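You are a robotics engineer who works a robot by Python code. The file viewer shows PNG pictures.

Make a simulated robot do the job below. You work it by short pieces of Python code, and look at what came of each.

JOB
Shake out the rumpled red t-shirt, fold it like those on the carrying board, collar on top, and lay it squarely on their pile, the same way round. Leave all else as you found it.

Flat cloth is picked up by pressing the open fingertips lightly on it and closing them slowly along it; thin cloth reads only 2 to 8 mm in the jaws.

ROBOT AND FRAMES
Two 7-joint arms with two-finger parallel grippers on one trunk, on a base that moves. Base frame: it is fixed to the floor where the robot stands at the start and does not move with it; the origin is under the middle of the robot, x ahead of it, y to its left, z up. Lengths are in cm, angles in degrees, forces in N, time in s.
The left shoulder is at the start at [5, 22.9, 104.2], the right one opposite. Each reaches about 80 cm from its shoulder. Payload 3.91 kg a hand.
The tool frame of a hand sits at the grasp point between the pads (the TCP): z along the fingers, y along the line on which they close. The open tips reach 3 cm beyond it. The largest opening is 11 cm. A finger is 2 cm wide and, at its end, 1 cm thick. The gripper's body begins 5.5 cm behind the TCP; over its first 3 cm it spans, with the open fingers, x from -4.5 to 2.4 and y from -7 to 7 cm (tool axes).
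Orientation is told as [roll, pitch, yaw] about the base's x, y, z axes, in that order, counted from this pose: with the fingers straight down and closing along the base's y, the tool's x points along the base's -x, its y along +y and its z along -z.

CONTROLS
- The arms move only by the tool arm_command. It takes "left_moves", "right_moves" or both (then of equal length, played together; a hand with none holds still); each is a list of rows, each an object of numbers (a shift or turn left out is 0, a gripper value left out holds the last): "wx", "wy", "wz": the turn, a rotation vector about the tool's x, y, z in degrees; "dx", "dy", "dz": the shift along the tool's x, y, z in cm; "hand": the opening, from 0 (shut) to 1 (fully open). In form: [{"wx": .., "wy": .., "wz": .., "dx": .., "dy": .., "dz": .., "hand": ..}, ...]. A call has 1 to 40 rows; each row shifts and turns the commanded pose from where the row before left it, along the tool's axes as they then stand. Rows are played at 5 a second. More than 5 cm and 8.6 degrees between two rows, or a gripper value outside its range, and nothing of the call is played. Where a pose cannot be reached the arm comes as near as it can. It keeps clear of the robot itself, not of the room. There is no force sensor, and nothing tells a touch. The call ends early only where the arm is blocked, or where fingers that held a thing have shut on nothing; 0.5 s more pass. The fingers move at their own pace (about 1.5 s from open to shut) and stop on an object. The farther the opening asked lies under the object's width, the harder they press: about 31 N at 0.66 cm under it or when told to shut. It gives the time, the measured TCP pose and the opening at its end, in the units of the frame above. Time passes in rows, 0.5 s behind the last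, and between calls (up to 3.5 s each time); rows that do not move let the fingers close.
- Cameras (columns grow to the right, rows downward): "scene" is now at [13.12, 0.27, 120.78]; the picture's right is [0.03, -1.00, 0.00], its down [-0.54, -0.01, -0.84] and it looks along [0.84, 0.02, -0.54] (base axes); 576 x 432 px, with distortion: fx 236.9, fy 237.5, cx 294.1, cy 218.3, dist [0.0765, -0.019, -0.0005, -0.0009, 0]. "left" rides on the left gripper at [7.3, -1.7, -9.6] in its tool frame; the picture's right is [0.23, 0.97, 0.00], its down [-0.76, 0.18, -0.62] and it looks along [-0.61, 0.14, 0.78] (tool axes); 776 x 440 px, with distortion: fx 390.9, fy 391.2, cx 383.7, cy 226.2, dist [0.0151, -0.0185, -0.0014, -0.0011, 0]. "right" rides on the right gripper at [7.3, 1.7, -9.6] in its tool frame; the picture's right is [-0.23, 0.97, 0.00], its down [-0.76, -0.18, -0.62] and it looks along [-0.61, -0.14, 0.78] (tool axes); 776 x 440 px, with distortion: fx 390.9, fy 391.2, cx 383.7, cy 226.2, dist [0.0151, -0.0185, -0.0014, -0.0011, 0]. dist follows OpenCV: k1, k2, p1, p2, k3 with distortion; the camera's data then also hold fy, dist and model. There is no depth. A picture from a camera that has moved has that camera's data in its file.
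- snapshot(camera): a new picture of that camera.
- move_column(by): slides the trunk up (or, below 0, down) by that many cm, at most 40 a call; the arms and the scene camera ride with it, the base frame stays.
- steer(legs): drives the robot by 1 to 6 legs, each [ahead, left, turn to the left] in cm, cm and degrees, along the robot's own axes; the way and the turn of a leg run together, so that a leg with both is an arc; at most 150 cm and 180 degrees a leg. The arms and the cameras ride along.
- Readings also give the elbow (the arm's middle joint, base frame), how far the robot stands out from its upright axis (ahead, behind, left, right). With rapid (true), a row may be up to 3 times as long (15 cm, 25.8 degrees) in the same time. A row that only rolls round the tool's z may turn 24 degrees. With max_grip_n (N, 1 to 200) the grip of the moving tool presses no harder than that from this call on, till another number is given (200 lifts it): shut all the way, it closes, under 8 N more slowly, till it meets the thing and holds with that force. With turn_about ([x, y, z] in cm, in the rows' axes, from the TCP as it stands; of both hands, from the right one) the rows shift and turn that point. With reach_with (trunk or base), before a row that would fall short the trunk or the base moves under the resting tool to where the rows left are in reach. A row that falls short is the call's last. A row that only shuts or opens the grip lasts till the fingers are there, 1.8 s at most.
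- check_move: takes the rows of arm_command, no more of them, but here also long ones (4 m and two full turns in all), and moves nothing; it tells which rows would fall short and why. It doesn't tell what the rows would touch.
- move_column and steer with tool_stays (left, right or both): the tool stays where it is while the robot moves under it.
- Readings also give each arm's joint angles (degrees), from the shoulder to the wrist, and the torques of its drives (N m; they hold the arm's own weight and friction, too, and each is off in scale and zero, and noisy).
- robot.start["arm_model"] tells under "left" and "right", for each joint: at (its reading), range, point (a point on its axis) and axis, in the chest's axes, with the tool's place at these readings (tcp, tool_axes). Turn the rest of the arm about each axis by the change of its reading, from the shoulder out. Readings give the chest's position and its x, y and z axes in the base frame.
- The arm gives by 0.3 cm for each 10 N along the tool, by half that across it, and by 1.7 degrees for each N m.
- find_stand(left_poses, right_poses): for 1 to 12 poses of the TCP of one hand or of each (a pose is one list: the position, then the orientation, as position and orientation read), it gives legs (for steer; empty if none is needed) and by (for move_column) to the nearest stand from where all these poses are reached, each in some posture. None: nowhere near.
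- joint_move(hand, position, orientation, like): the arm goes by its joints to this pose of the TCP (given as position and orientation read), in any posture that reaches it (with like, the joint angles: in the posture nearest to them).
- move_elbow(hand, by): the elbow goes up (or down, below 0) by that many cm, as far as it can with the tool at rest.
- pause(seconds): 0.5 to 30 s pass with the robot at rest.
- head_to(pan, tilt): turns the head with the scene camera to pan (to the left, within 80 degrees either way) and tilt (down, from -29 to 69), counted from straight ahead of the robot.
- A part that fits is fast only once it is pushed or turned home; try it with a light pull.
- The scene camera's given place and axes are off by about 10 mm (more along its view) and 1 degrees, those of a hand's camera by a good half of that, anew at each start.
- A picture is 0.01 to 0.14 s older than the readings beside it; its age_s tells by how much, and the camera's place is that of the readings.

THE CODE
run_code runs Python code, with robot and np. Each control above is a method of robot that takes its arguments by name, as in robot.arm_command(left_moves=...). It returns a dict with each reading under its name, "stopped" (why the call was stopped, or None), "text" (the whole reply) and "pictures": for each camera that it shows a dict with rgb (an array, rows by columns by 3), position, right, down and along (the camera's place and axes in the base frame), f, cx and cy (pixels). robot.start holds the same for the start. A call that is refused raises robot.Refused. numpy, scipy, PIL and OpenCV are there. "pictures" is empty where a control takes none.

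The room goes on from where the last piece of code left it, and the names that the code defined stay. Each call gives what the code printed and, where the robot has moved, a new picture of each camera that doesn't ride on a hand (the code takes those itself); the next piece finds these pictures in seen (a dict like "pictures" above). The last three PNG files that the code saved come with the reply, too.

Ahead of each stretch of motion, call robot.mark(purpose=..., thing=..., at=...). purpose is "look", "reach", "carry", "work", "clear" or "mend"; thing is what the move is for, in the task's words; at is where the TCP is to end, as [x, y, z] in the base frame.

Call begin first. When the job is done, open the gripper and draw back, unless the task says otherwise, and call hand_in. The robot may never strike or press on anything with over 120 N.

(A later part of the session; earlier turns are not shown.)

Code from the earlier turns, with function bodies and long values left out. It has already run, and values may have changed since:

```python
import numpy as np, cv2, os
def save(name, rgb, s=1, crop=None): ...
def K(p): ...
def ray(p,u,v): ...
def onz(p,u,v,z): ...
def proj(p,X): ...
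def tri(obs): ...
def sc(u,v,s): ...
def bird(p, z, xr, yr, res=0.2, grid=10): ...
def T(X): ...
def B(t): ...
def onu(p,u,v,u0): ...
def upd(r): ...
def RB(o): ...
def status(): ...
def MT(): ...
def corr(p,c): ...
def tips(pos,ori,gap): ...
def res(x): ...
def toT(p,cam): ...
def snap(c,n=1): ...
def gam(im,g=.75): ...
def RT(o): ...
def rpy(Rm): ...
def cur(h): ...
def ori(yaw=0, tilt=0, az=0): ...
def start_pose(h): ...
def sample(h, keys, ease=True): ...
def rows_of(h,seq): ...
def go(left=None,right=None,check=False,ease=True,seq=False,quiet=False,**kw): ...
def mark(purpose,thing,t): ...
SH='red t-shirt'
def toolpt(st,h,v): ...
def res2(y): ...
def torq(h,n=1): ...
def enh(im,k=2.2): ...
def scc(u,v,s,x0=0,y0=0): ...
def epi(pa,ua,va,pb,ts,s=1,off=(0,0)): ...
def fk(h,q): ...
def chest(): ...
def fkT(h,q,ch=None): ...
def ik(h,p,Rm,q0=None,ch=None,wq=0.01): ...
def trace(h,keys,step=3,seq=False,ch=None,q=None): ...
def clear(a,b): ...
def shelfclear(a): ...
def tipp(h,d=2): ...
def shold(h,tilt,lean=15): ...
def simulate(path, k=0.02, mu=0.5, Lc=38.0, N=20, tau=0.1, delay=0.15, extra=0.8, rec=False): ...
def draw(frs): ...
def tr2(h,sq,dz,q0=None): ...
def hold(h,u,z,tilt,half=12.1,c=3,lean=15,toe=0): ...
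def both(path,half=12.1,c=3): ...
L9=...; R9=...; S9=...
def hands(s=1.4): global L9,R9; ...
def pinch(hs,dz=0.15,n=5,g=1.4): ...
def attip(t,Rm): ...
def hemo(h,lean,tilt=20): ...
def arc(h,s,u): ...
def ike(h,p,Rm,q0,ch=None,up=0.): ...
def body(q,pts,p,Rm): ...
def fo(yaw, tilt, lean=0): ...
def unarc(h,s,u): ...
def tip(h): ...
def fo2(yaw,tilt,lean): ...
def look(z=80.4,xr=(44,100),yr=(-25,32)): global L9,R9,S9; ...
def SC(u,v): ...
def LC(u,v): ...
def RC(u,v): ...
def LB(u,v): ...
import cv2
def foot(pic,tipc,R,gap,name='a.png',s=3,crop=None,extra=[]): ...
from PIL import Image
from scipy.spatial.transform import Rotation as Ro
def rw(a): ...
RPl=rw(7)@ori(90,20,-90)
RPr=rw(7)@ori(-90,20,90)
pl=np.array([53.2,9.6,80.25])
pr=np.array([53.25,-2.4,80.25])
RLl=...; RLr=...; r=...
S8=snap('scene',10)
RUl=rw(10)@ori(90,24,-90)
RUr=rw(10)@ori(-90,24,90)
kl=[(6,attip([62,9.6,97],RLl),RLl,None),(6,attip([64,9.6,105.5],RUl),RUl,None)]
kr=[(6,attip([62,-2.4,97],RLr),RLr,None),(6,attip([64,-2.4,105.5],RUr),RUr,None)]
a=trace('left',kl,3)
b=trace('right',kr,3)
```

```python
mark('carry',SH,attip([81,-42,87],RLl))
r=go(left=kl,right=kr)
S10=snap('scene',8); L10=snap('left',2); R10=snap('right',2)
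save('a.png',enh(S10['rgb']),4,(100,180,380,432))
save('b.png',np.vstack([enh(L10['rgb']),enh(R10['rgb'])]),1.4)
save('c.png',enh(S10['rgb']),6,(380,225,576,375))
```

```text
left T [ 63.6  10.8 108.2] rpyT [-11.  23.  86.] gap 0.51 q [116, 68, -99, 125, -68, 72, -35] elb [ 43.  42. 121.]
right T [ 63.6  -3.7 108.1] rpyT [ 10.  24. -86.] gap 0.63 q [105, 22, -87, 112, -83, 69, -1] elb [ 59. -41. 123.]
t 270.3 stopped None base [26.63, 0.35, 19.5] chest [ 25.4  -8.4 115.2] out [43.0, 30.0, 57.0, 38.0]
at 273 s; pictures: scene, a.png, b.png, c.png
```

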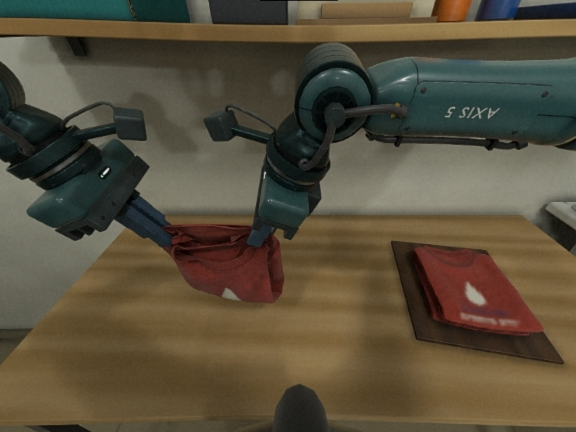

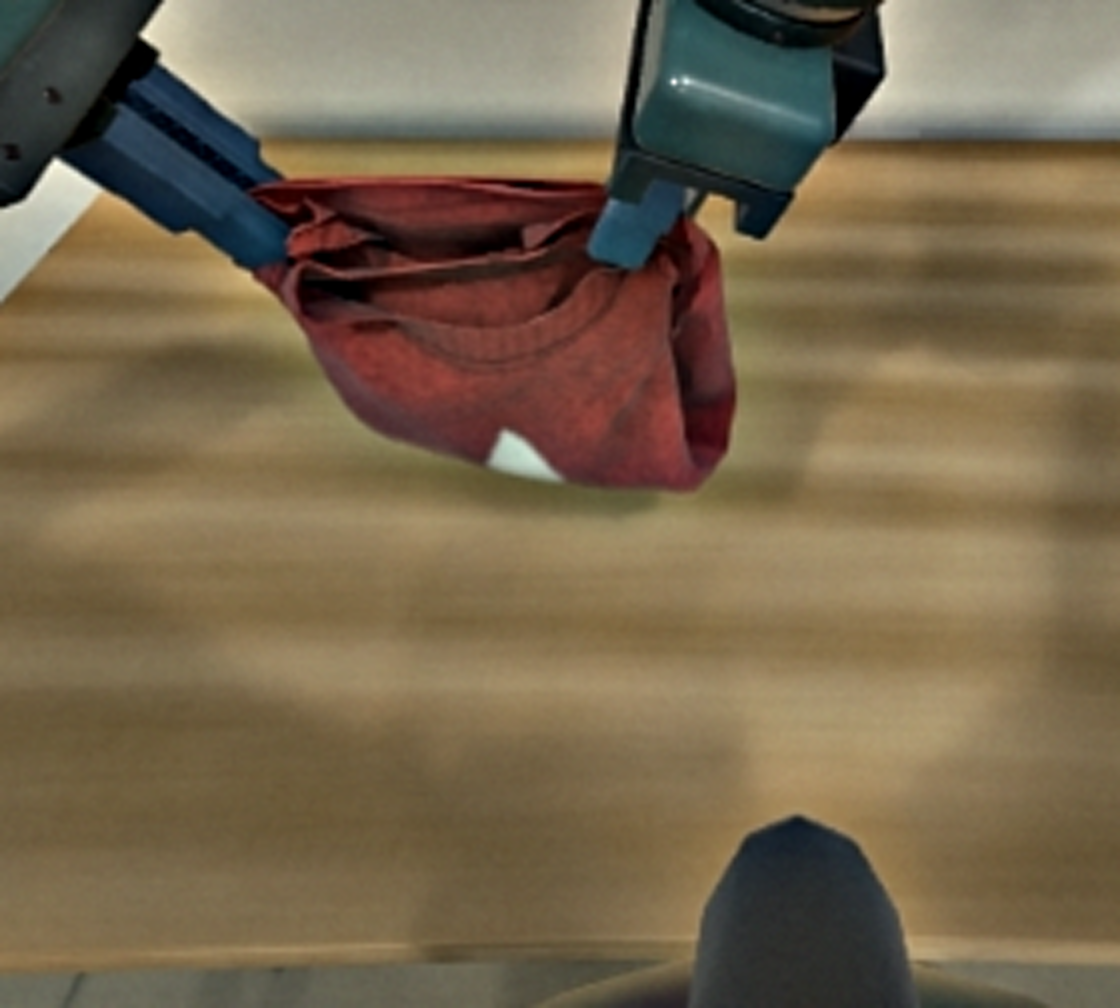

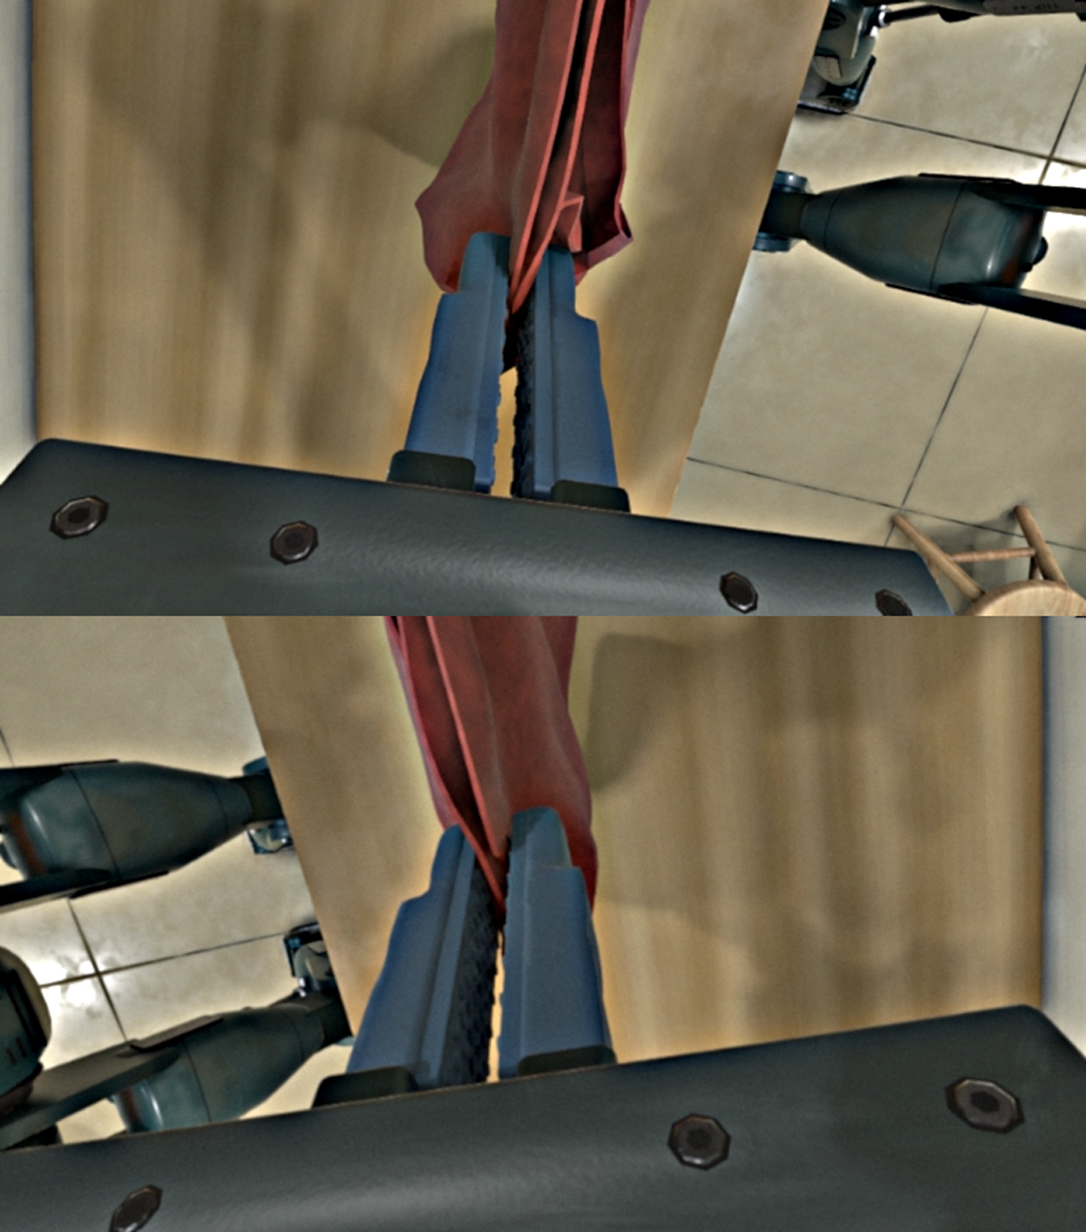

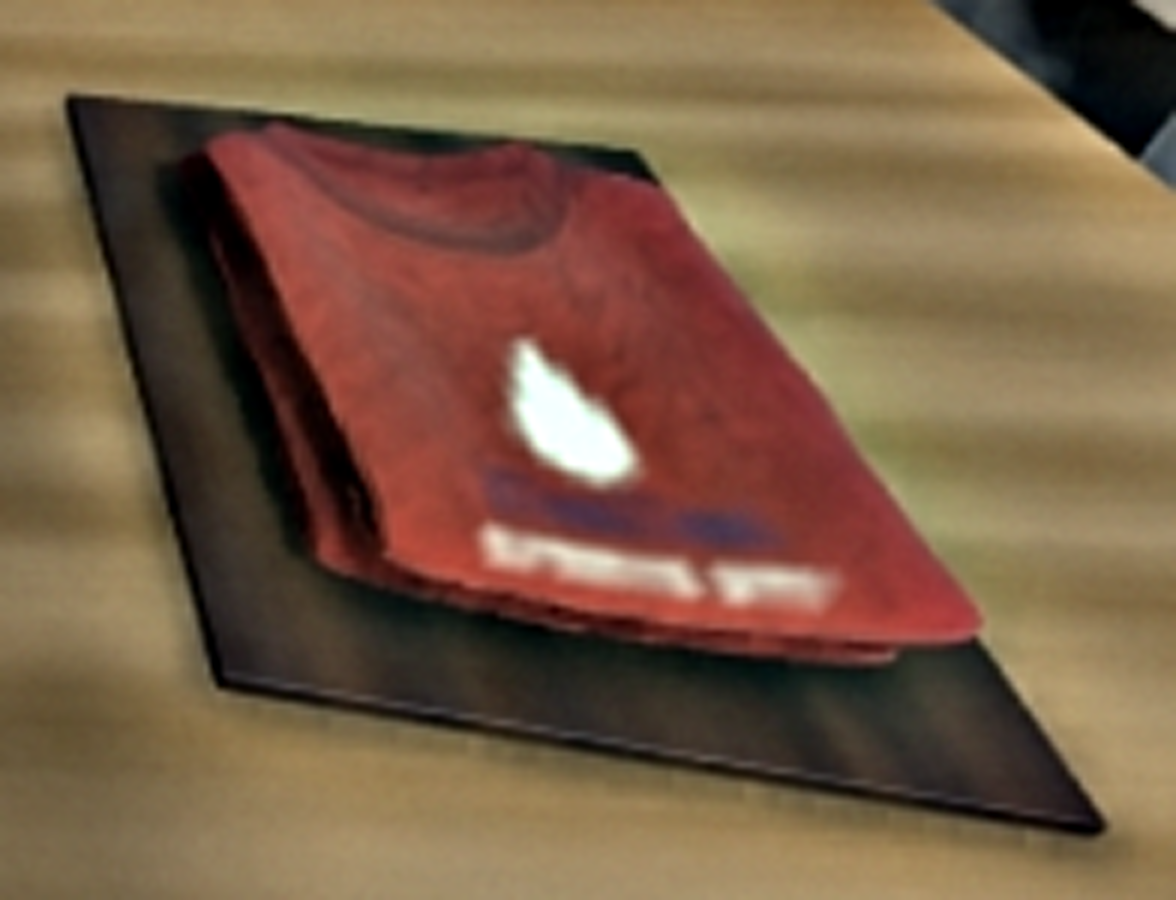

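```python
print(S10['position'])
for z in (86,88,90,93,96):
    print(z,np.round(onz(L10,*scc(417,203,1.4),z),1),np.round(onz(L10,*scc(447,291,1.4),z),1),np.round(onz(R10,*scc(597,880-616,1.4),z),1),np.round(onz(R10,*scc(588,790-616,1.4),z),1),np.round(onz(S10,*scc(690,490,4,100,180),z),1),np.round(onz(S10,*scc(380,435,4,100,180),z),1))
def PC(u,v): return (S10,)+tuple(scc(u,v,6,380,225))
PP={'NL':(386,556),'NR':(981,632),'FR':(657,184),'FL':(205,146),'cL':(273,122),'cR':(524,143),'flame':(523,340),'band':(490,252),'lowNL':(318,563),'lowNR':(893,660)}
for z in (83,84,85):
    print(z,{k:tuple(np.round(onz(*PC(*v),z)[:2],1).tolist()) for k,v in PP.items()})
print([np.round(onz(*PC(*v),80.1),1) for v in((219,680),(1103,826),(68,97),(638,151))])
save('a.png',enh(L10['rgb']),4,(260,0,500,260)); save('b.png',enh(R10['rgb']),4,(240,0,480,260))
```

```text
[ 38.02541899  -8.46981168 129.58662065]
86 [72.7 10.  86. ] [69.9 15.1 86. ] [69.3 -6.9 86. ] [69.7 -1.5 86. ] [66.1 -3.9 86. ] [69.5 13.  86. ]
88 [72.2  9.8 88. ] [69.5 14.6 88. ] [68.9 -6.5 88. ] [69.4 -1.5 88. ] [64.9 -4.1 88. ] [68.1 12.  88. ]
90 [71.6  9.7 90. ] [69.1 14.1 90. ] [68.6 -6.2 90. ] [69.  -1.5 90. ] [63.6 -4.3 90. ] [66.6 11.  90. ]
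93 [70.7  9.4 93. ] [68.5 13.4 93. ] [68.1 -5.6 93. ] [68.5 -1.4 93. ] [61.6 -4.6 93. ] [64.5  9.5 93. ]
96 [69.9  9.2 96. ] [67.9 12.8 96. ] [67.6 -5.1 96. ] [67.9 -1.4 96. ] [59.7 -4.9 96. ] [62.3  8.1 96. ]
83 {'NL': (65.3, -39.0), 'NR': (63.3, -56.3), 'FR': (82.7, -58.7), 'FL': (84.7, -40.7), 'cL': (86.3, -44.3), 'cR': (85.1, -54.6), 'flame': (74.4, -48.5), 'band': (78.8, -49.7), 'lowNL': (65.0, -36.6), 'lowNR': (62.3, -52.9)}
84 {'NL': (64.7, -38.3), 'NR': (62.8, -55.3), 'FR': (81.8, -57.6), 'FL': (83.7, -40.0), 'cL': (85.2, -43.5), 'cR': (84.1, -53.6), 'flame': (73.6, -47.7), 'band': (77.9, -48.8), 'lowNL': (64.4, -36.0), 'lowNR': (61.8, -51.9)}
85 {'NL': (64.1, -37.7), 'NR': (62.2, -54.3), 'FR': (80.8, -56.5), 'FL': (82.7, -39.3), 'cL': (84.2, -42.8), 'cR': (83.1, -52.6), 'flame': (72.8, -46.8), 'band': (77.0, -47.9), 'lowNL': (63.8, -35.4), 'lowNR': (61.3, -51.0)}
[array([ 62.4, -33.1,  80.1]), array([ 58.9, -58.1,  80.1]), array([ 90.9, -37.3,  80.1]), array([ 87.6, -62.3,  80.1])]
at 273 s; pictures: a.png, b.png
```

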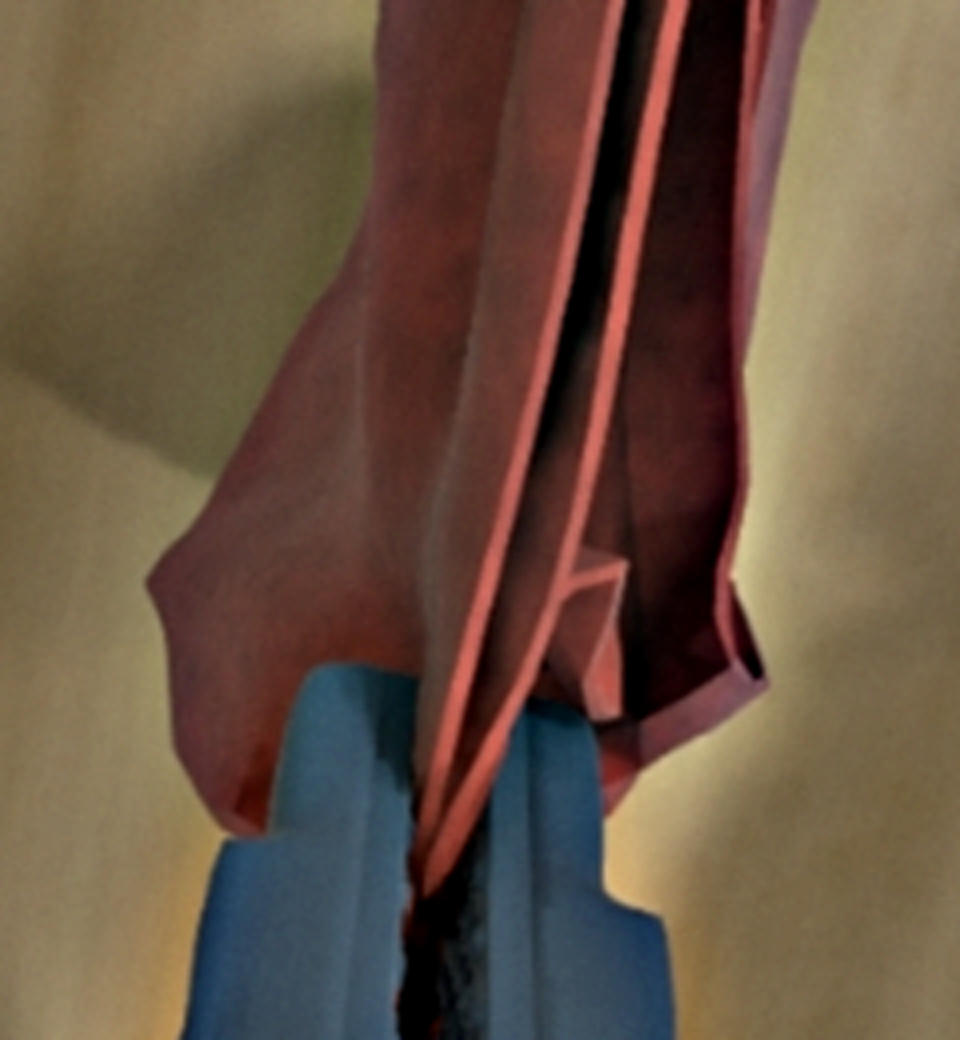

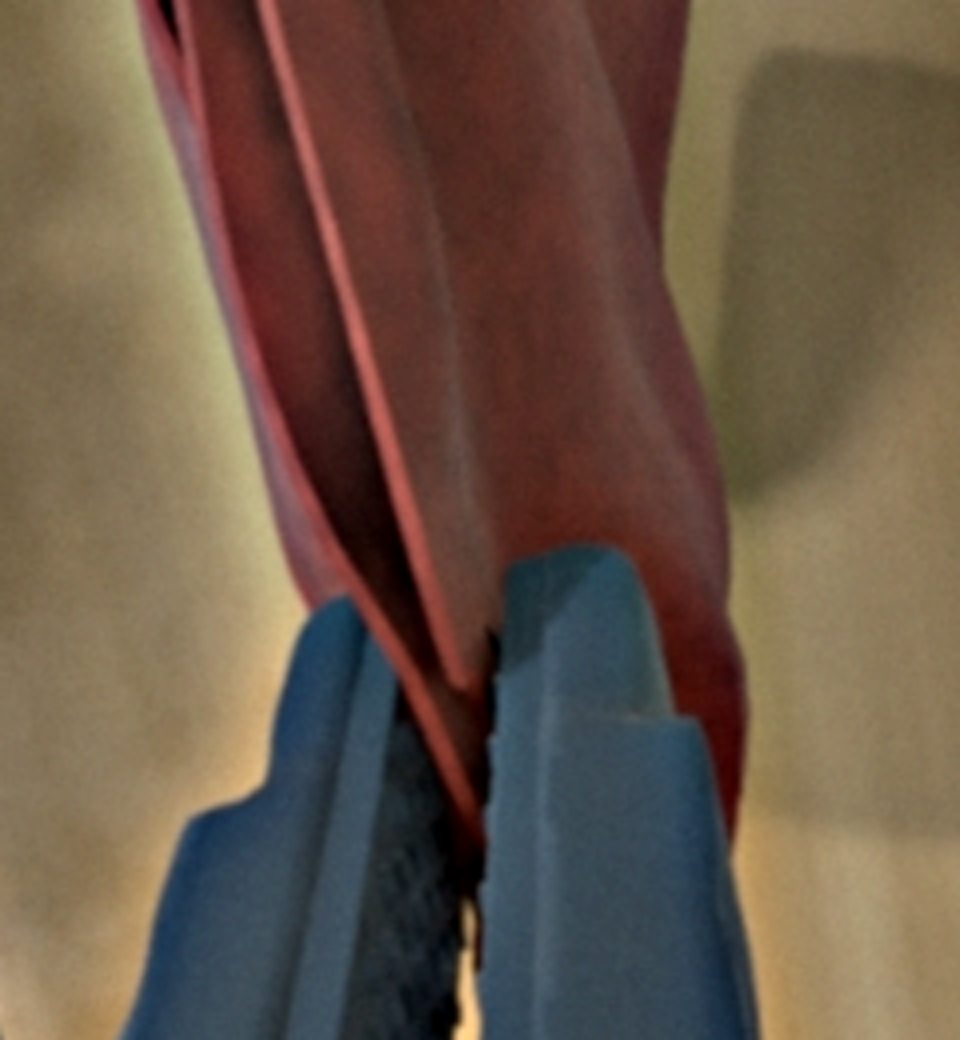

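```python
def campose(tcp,R,h):
    p=dict(L10 if h=='left' else R10)
    p0,R0=cur(h)
    M=R@R0.T
    q=dict(p)
    q['position']=np.array(tcp)+M@(np.array(p['position'])-p0)
    for k in('right','down','along'): q[k]=M@np.array(p[k])
    return q
print(L10.keys())
Q=campose([63.6,9.5,91.0],fo2(180,17,-30),'left')
for nm,(u,v) in {'purple':(685,470),'purple tip':(705,436),'floor':(730,480),'wall base':(757,520),'shelf foot':(870,527),'shelf foot2':(940,570),'floor2':(850,535)}.items():
    print(nm,np.round(onz(Q,*scc(u,v,1.4),0),0))
for (u,v) in((0,1220),(150,1095),(330,1030),(200,1060),(0,900),(250,930)):
    print((u,v),np.round(onz(R10,*scc(u,v-616,1.4),0),0))
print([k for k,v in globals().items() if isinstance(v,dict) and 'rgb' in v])
```

```text
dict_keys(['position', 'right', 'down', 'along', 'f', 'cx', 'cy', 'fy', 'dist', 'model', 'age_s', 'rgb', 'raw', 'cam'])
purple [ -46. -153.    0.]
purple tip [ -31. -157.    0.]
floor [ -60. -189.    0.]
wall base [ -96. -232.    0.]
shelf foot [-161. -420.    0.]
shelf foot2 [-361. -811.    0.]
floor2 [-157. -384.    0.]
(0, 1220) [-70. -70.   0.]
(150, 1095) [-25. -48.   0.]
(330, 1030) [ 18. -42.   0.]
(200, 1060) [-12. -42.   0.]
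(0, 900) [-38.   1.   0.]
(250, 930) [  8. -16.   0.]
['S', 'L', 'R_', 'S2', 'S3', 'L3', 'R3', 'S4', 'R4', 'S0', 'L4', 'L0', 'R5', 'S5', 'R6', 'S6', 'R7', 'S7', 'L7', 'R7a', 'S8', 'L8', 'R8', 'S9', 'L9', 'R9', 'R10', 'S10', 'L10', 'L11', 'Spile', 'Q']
at 273 s; pictures: none, as the robot has not moved
```

```python
tiles=[]
names=[k for k,v in globals().items() if isinstance(v,dict) and 'rgb' in v and k not in('Q','v')]
for k in names:
    p=globals()[k]
    im=cv2.resize(np.asarray(p['rgb']).astype(np.uint8),(388,int(388*p['rgb'].shape[0]/p['rgb'].shape[1])))
    s=388/p['rgb'].shape[1]
    im=np.ascontiguousarray(im)
    try:
        for u in (0,15,30,45):
            for w in (-40,-55,-70,-85):
                X=np.array([u,w,0.])
                if (X-p['position'])@np.array(p['along'])>10:
                    q=np.ravel(proj(p,X))*s
                    if 0<q[0]<388 and 0<q[1]<im.shape[0]: cv2.circle(im,(int(q[0]),int(q[1])),2,(0,255,0),-1)
    except Exception as e: print(k,e)
    t=np.zeros((292,388,3),np.uint8); t[:im.shape[0]]=im; cv2.putText(t,k,(3,15),0,0.5,(255,255,0),1); tiles.append(t)
while len(tiles)%5: tiles.append(np.zeros_like(tiles[0]))
Image.fromarray(np.vstack([np.hstack(tiles[i:i+5]) for i in range(0,len(tiles),5)])).save('a.png')
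```

```text
at 273 s; pictures: none, as the robot has not moved
```

View /a.png

```text
The path /a.png does not exist. Please provide a valid path.
```

```python
M=np.vstack([np.hstack(tiles[i:i+5]) for i in range(0,len(tiles),5)])
print(M.shape)
save('b.png',M[:876],1); save('c.png',M[876:],1)
```

```text
(2044, 1940, 3)
at 273 s; pictures: b.png, c.png
```

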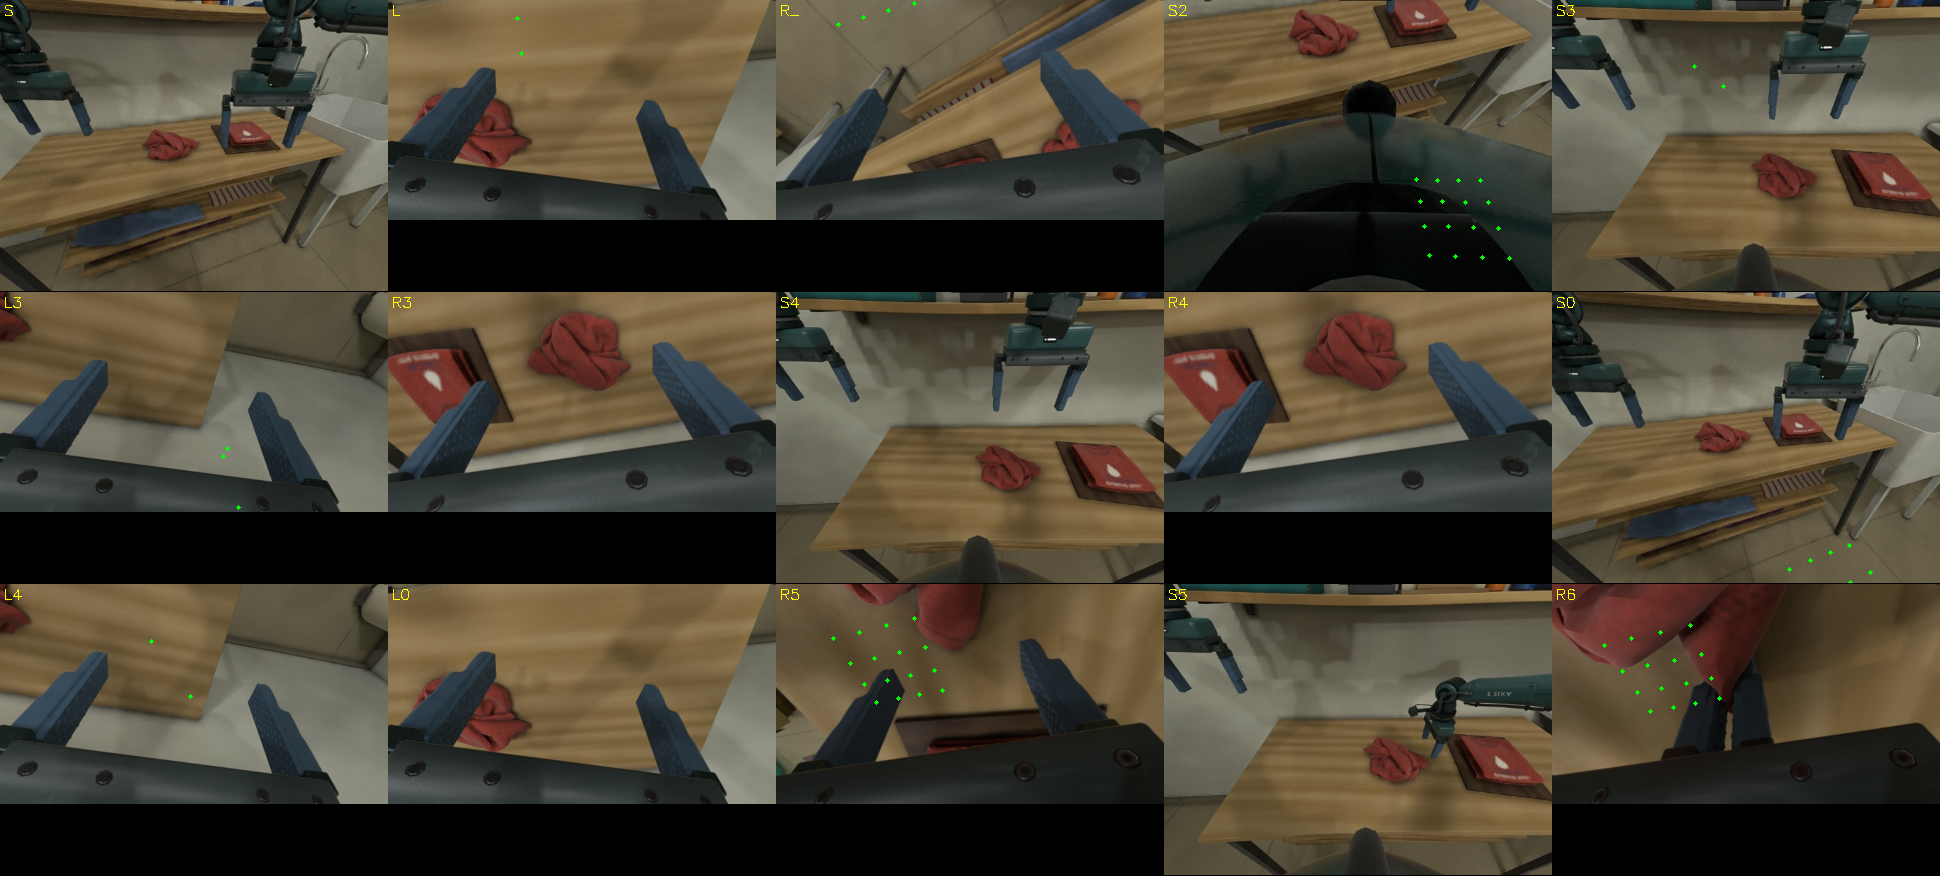

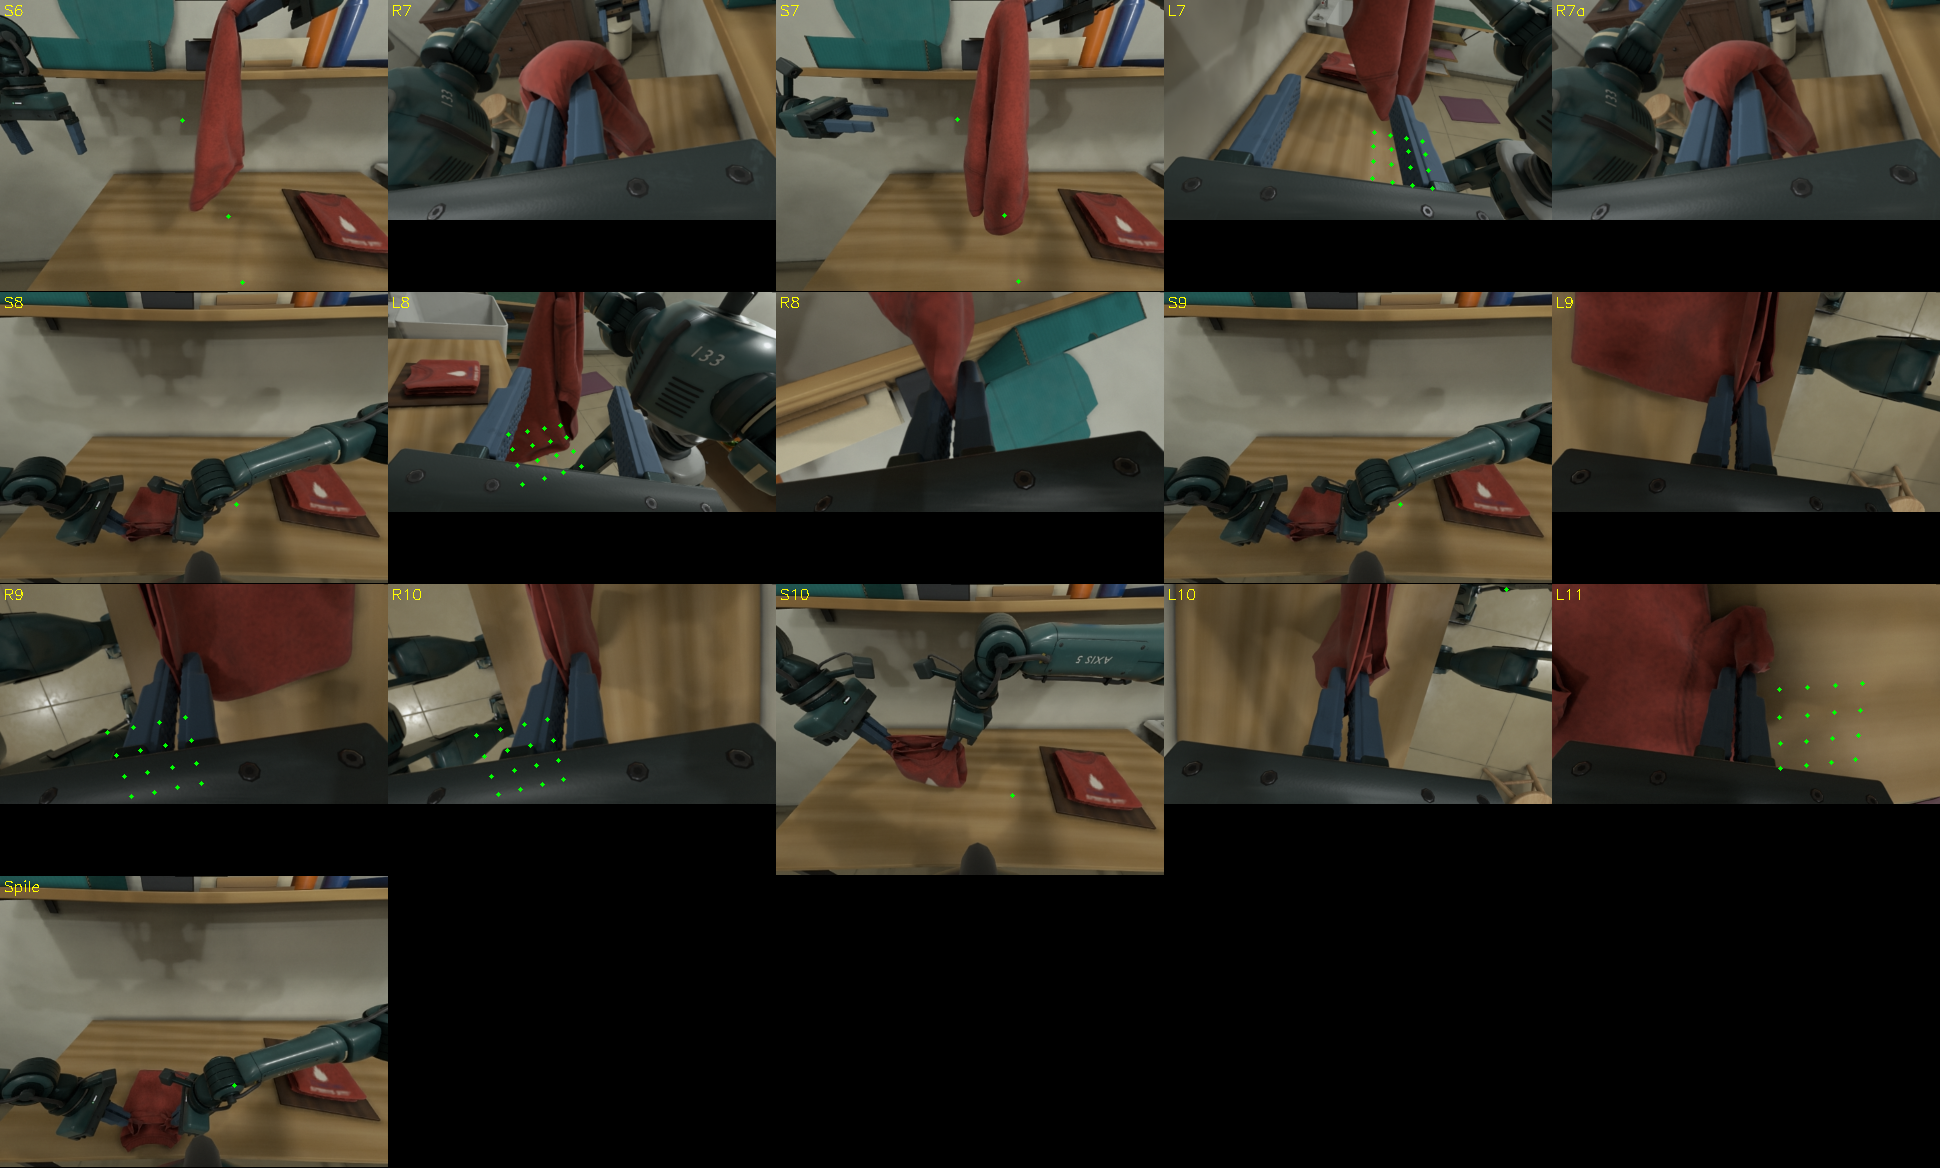

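```python
mark('carry',SH,attip([81,-42,87],RLl))
r=robot.steer(legs=[[-1.2,-36,0]]); upd(r); status()
S11=snap('scene',8); L12=snap('left',2); R12=snap('right',2)
save('a.png',enh(S11['rgb']),4,(130,180,410,432))
save('b.png',np.vstack([enh(L12['rgb']),enh(R12['rgb'])]),1.4)
```

```text
left T [ 62.3 -25.5 108.2] rpyT [-11.  23.  86.] gap 0.51 q [116, 68, -99, 125, -68, 72, -35] elb [ 42.   6. 121.]
right T [ 62.4 -39.9 108.1] rpyT [ 10.  24. -86.] gap 0.63 q [105, 22, -87, 111, -83, 69, -1] elb [ 58. -77. 123.]
t 276.4 stopped None base [38.03, -33.85, 19.6] chest [ 24.2 -44.6 115.2] out [43.0, 30.0, 57.0, 38.0]
at 277 s; pictures: scene, a.png, b.png
```

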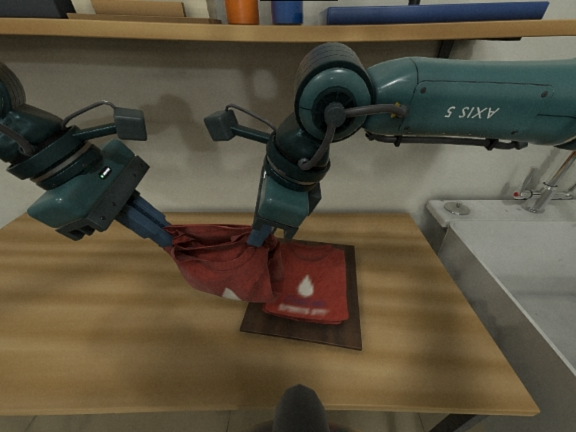

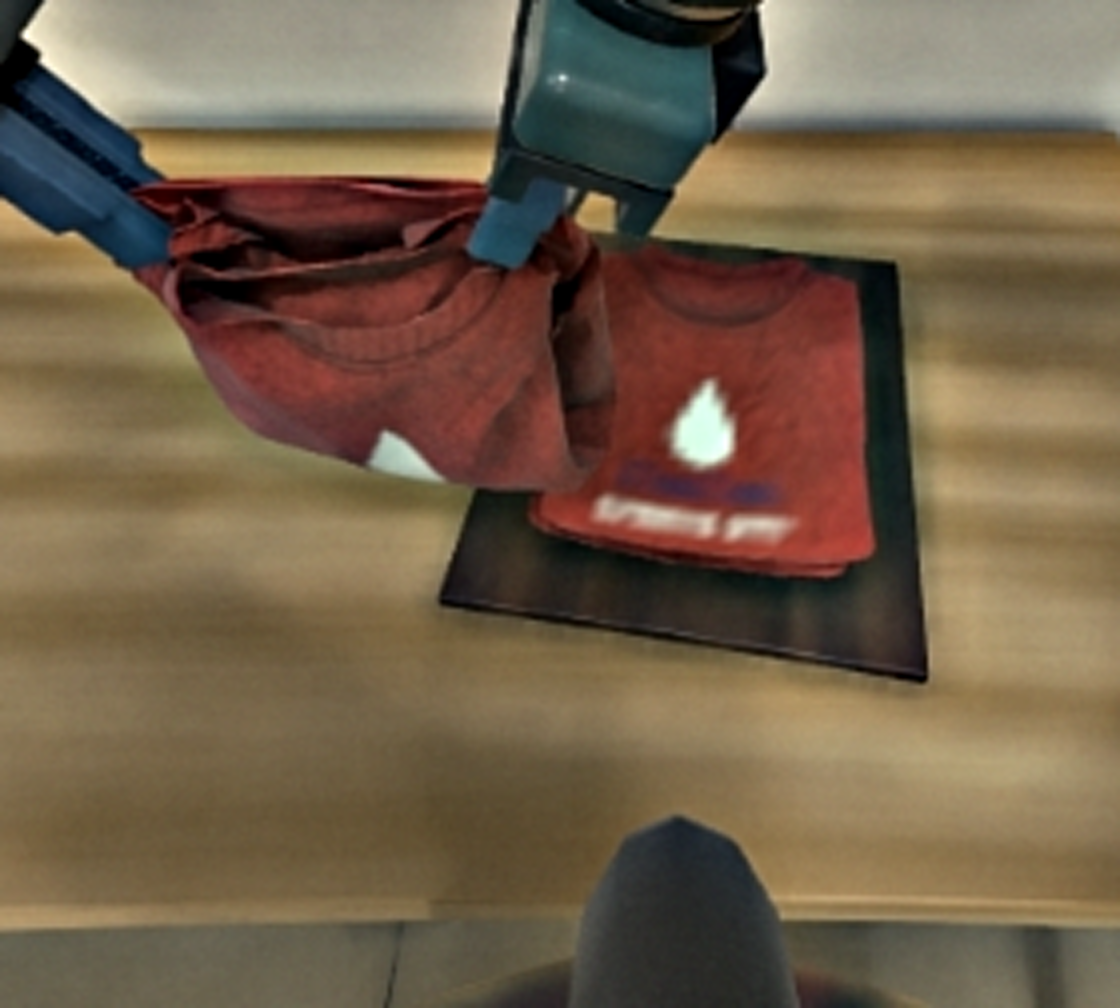

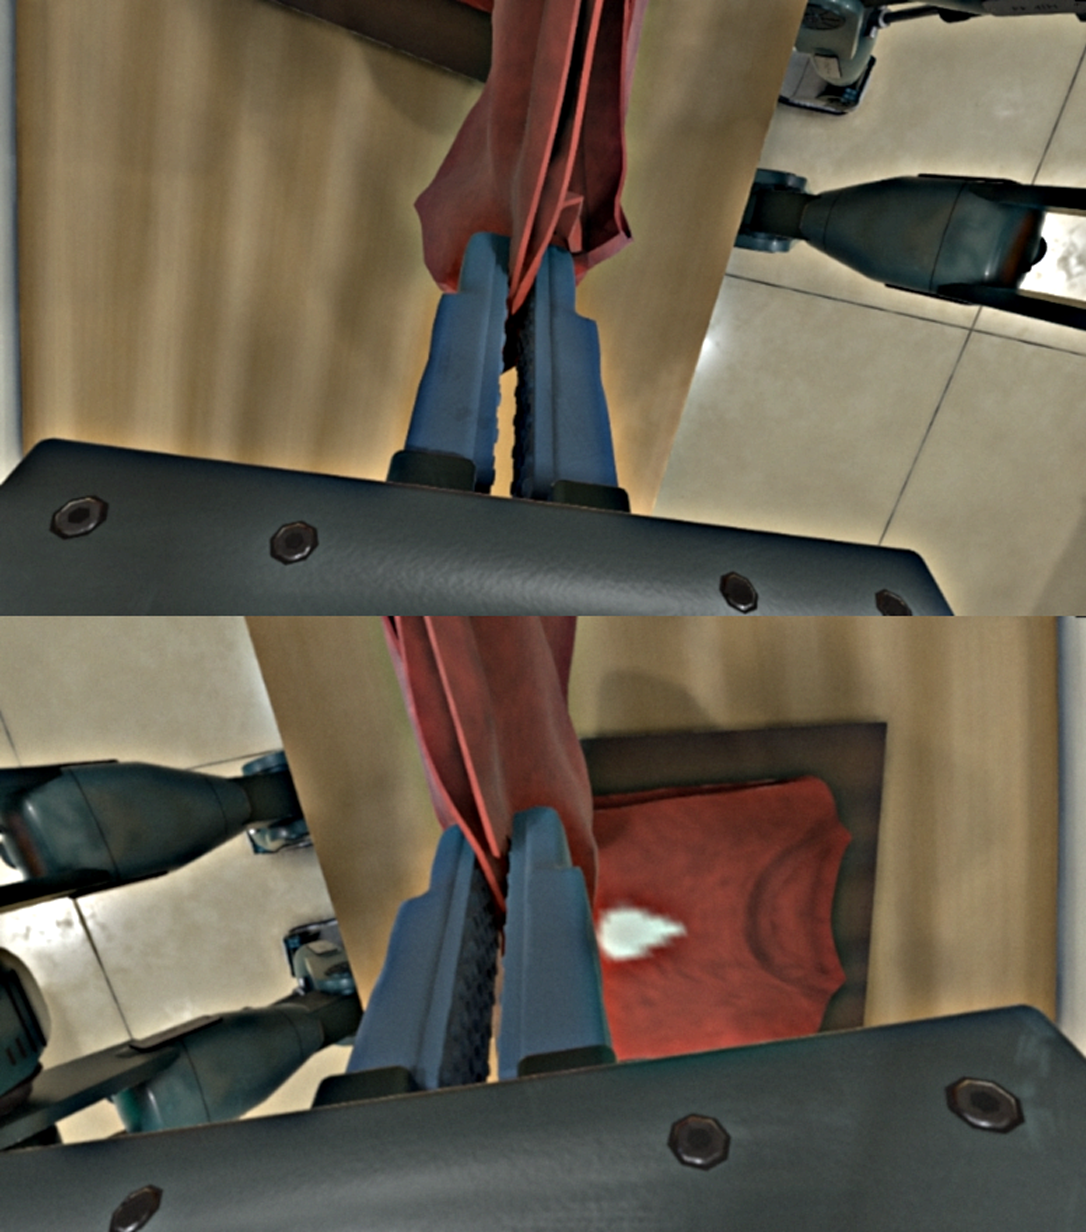

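```python
def S1(u,v): return (S11,)+tuple(scc(u,v,4,130,180))
def R1(u,v): return (R12,)+tuple(scc(u,v-616,1.4))
print('flame',tri([PC(523,340),S1(711,379),R1(686,929)]))
print('flame',tri([S1(711,379),R1(686,929)]),tri([PC(523,340),S1(711,379)]))
print('cL',tri([PC(273,122),R1(851,837)]))
print('cR',tri([PC(524,143),S1(806,258),R1(846,980)]))
print('FL',tri([PC(205,146),R1(820,779)]))
print('FR',tri([PC(657,184),S1(856,281)]))
print('NR',tri([PC(981,632),S1(873,553)]))
print('NL',tri([PC(386,556),S1(538,515)]))
print('lowNR',tri([PC(893,660),S1(843,573)]))
print('lowNL',tri([PC(318,563),S1(529,520)]))
print('board',tri([PC(219,680),S1(441,600)]),tri([PC(1103,826),S1(928,676)]),tri([PC(638,151),S1(896,262)]),tri([PC(68,97),R1(886,722)]))
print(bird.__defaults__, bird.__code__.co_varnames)
```

```text
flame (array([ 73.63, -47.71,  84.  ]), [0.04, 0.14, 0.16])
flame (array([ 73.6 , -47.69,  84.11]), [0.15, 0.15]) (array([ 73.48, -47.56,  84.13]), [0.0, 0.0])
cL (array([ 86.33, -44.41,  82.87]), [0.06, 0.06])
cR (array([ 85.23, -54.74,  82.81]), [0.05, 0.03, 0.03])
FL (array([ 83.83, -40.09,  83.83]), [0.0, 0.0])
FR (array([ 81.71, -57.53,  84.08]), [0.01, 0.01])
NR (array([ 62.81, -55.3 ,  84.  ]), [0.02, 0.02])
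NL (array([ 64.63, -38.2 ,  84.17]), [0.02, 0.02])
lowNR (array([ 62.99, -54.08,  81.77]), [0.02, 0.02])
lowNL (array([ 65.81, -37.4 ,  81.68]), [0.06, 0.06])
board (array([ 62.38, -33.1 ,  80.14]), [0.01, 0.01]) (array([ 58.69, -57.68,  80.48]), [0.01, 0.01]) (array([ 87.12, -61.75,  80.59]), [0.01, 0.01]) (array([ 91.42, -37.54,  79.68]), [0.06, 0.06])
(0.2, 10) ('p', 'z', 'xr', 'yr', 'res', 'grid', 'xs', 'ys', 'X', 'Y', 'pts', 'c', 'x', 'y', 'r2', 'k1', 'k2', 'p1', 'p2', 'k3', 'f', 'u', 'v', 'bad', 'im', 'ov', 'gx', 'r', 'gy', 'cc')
at 277 s; pictures: none, as the robot has not moved
```

```python
PA=np.radians(-6.2); Pa=np.array([np.cos(PA),np.sin(PA),0]); Pl=np.array([-np.sin(PA),np.cos(PA),0]); PO=np.array([63.7,-46.75,0])
RZP=Ro.from_euler('z',PA).as_matrix()
def PT(s,l,z): return PO+Pa*s+Pl*l+[0,0,z]
def toP(X): X=np.array(X,float); return np.round([(X-PO)@Pa,(X-PO)@Pl,X[2]],2)
def PR(h,t,lean=24): return RZP@rw(t)@(ori(90,lean,-90) if h=='left' else ori(-90,lean,90))
def both(keys,half=6.0):
    o={}
    for h,sg in(('left',1),('right',-1)):
        o[h]=[(n,attip(PT(s,l+sg*half,z),PR(h,t)),PR(h,t),g) for n,s,l,z,t,g in keys]
    return o
K1=[(8,-7.5,2.0,104.5,3,None),(5,-7.5,0,100.3,2,None),(5,0,0,99.3,0,None),(5,7.5,0,95.2,-4,None)]
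K2=[(4,13,0,89.8,-9,None),(5,17.4,0,87.4,-12,None),(5,22,0,87.4,-12,None)]
k=both(K1+K2)
a=trace('left',k['left'],4); b=trace('right',k['right'],4); print(clear(a,b),shelfclear(a),shelfclear(b))
go(**k,check=True)
```

```text
left 3 [116, 60, -98, 127, -66, 70, -28] e0.0 elb [ 45.   4. 123.] wr [ 58. -23. 125.]
left 7 [116, 48, -98, 128, -65, 65, -19] e0.0 elb [ 49.   0. 125.] wr [ 57. -29. 125.]
left 11 [112, 45, -101, 129, -71, 60, -16] e0.0 elb [ 51.  -1. 124.] wr [ 57. -31. 121.]
left 15 [109, 41, -102, 120, -70, 61, -22] e0.0 elb [ 53.  -3. 123.] wr [ 61. -32. 120.]
left 19 [103, 35, -102, 103, -66, 64, -33] e0.0 elb [ 55.  -6. 121.] wr [ 69. -32. 118.]
left 23 [96, 27, -102, 84, -63, 67, -45] e0.0 elb [ 58. -10. 118.] wr [ 76. -33. 114.]
left 27 [89, 16, -101, 59, -59, 73, -57] e0.0 elb [ 60. -15. 114.] wr [ 83. -34. 109.]
left 31 [85, 5, -100, 35, -57, 81, -68] e0.0 elb [ 60. -21. 112.] wr [ 87. -34. 107.]
left 35 [83, -8, -100, 7, -57, 86, -80] e1.7 elb [ 59. -28. 111.] wr [ 89. -34. 107.]
left 36 [83, -8, -100, 7, -57, 85, -80] e1.9 elb [ 59. -28. 111.] wr [ 89. -34. 107.]
right 3 [106, 32, -86, 122, -80, 70, 4] e0.0 elb [ 55. -82. 123.] wr [ 57. -53. 125.]
right 7 [105, 46, -84, 133, -76, 71, 5] e0.0 elb [ 51. -88. 121.] wr [ 54. -59. 125.]
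right 11 [101, 51, -88, 136, -81, 68, 3] e0.0 elb [ 50. -90. 119.] wr [ 54. -60. 121.]
right 15 [98, 51, -89, 129, -80, 68, -6] e0.0 elb [ 50. -90. 118.] wr [ 58. -61. 120.]
right 19 [95, 47, -90, 113, -77, 70, -18] e0.0 elb [ 52. -89. 117.] wr [ 66. -62. 118.]
right 23 [89, 41, -91, 96, -74, 70, -31] e0.0 elb [ 54. -86. 115.] wr [ 73. -63. 114.]
right 27 [84, 32, -91, 75, -71, 72, -43] e0.0 elb [ 56. -82. 112.] wr [ 79. -63. 109.]
right 31 [82, 25, -91, 59, -68, 77, -52] e0.0 elb [ 58. -79. 111.] wr [ 84. -64. 107.]
right 35 [82, 15, -89, 36, -67, 82, -63] e0.0 elb [ 59. -73. 111.] wr [ 88. -64. 107.]
right 36 [82, 13, -89, 33, -66, 83, -65] e0.0 elb [ 59. -73. 111.] wr [ 88. -64. 107.]
[3, 3, 3, 3, 3, 3, 3, 3, 3, 3, 3, 3, 3, 3, 3, 3, 3, 3, 3, 3, 3, 3, 3, 3, 3, 3, 3, 3, 3, 3, 3, 3, 3, 3, 3, 3, 3] [15, 15, 16, 16, 17, 17, 18, 18, 18, 18, 18, 18, 18, 18, 17, 15, 13, 11, 10, 9, 9, 8, 9, 9, 11, 12, 13, 13, 14, 14, 14, 14, 14, 14, 14, 14, 14] [15, 15, 16, 17, 18, 19, 20, 20, 21, 21, 21, 21, 22, 21, 20, 18, 16, 14, 13, 12, 11, 10, 10, 10, 11, 12, 13, 14, 15, 15, 16, 16, 15, 15, 15, 15, 15]
37 {'left_moves': (np.float64(2.2), np.float64(1.2)), 'right_moves': (np.float64(2.3), np.float64(1.2))} left hand would fall short: row 34, 35, 36, 37 (row 34: the arm is stretched; short by 0.6 cm and 0.0 degrees; no clear posture reaches the last pose from here; it does with the base 10.0 cm ahead and 0.0 to the left; it does with the tool turned by [9.0, -26.0, 12.0] degrees about the base axes; with reach_with the robot looks for a place from which the rows are in reach)
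at 277 s; pictures: scene
```

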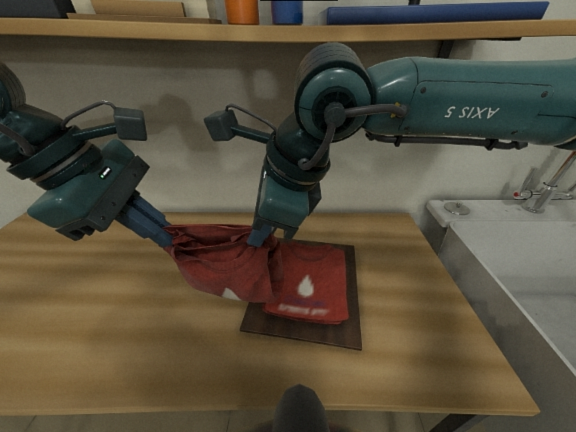

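```python
k=both(K1)
rr=go(**k,check=True)
def look2():
    global S9,L9,R9
    S9=snap('scene',8); L9=snap('left',2); R9=snap('right',2)
    save('a.png',enh(S9['rgb']),6,(215,200,395,370))
    save('b.png',np.vstack([enh(L9['rgb']),enh(R9['rgb'])]),1.4)
def SC(u,v): return (S9,)+tuple(scc(u,v,6,215,200))
if 'every row' in rr['text']:
    mark('carry',SH,attip(PT(17.4,6,87.4),PR('left',-12)))
    r=go(**k)
    look2()
```

```text
23 {'left_moves': (np.float64(2.3), np.float64(1.2)), 'right_moves': (np.float64(2.3), np.float64(1.1))} every row is in reach
left T [ 72.2 -40.3  97.9] rpyT [ 4. 24. 86.] gap 0.51 q [98, 29, -102, 89, -63, 66, -42] elb [ 57.  -8. 119.]
right T [ 70.6 -54.6  97.9] rpyT [ -4.  24. -98.] gap 0.63 q [91, 42, -91, 100, -75, 70, -28] elb [ 53. -87. 116.]
t 282.1 stopped None base [38.02, -33.81, 19.6] chest [ 24.2 -44.5 115.1] out [55.0, 30.0, 43.0, 48.0]
at 284 s; pictures: scene, a.png, b.png
```

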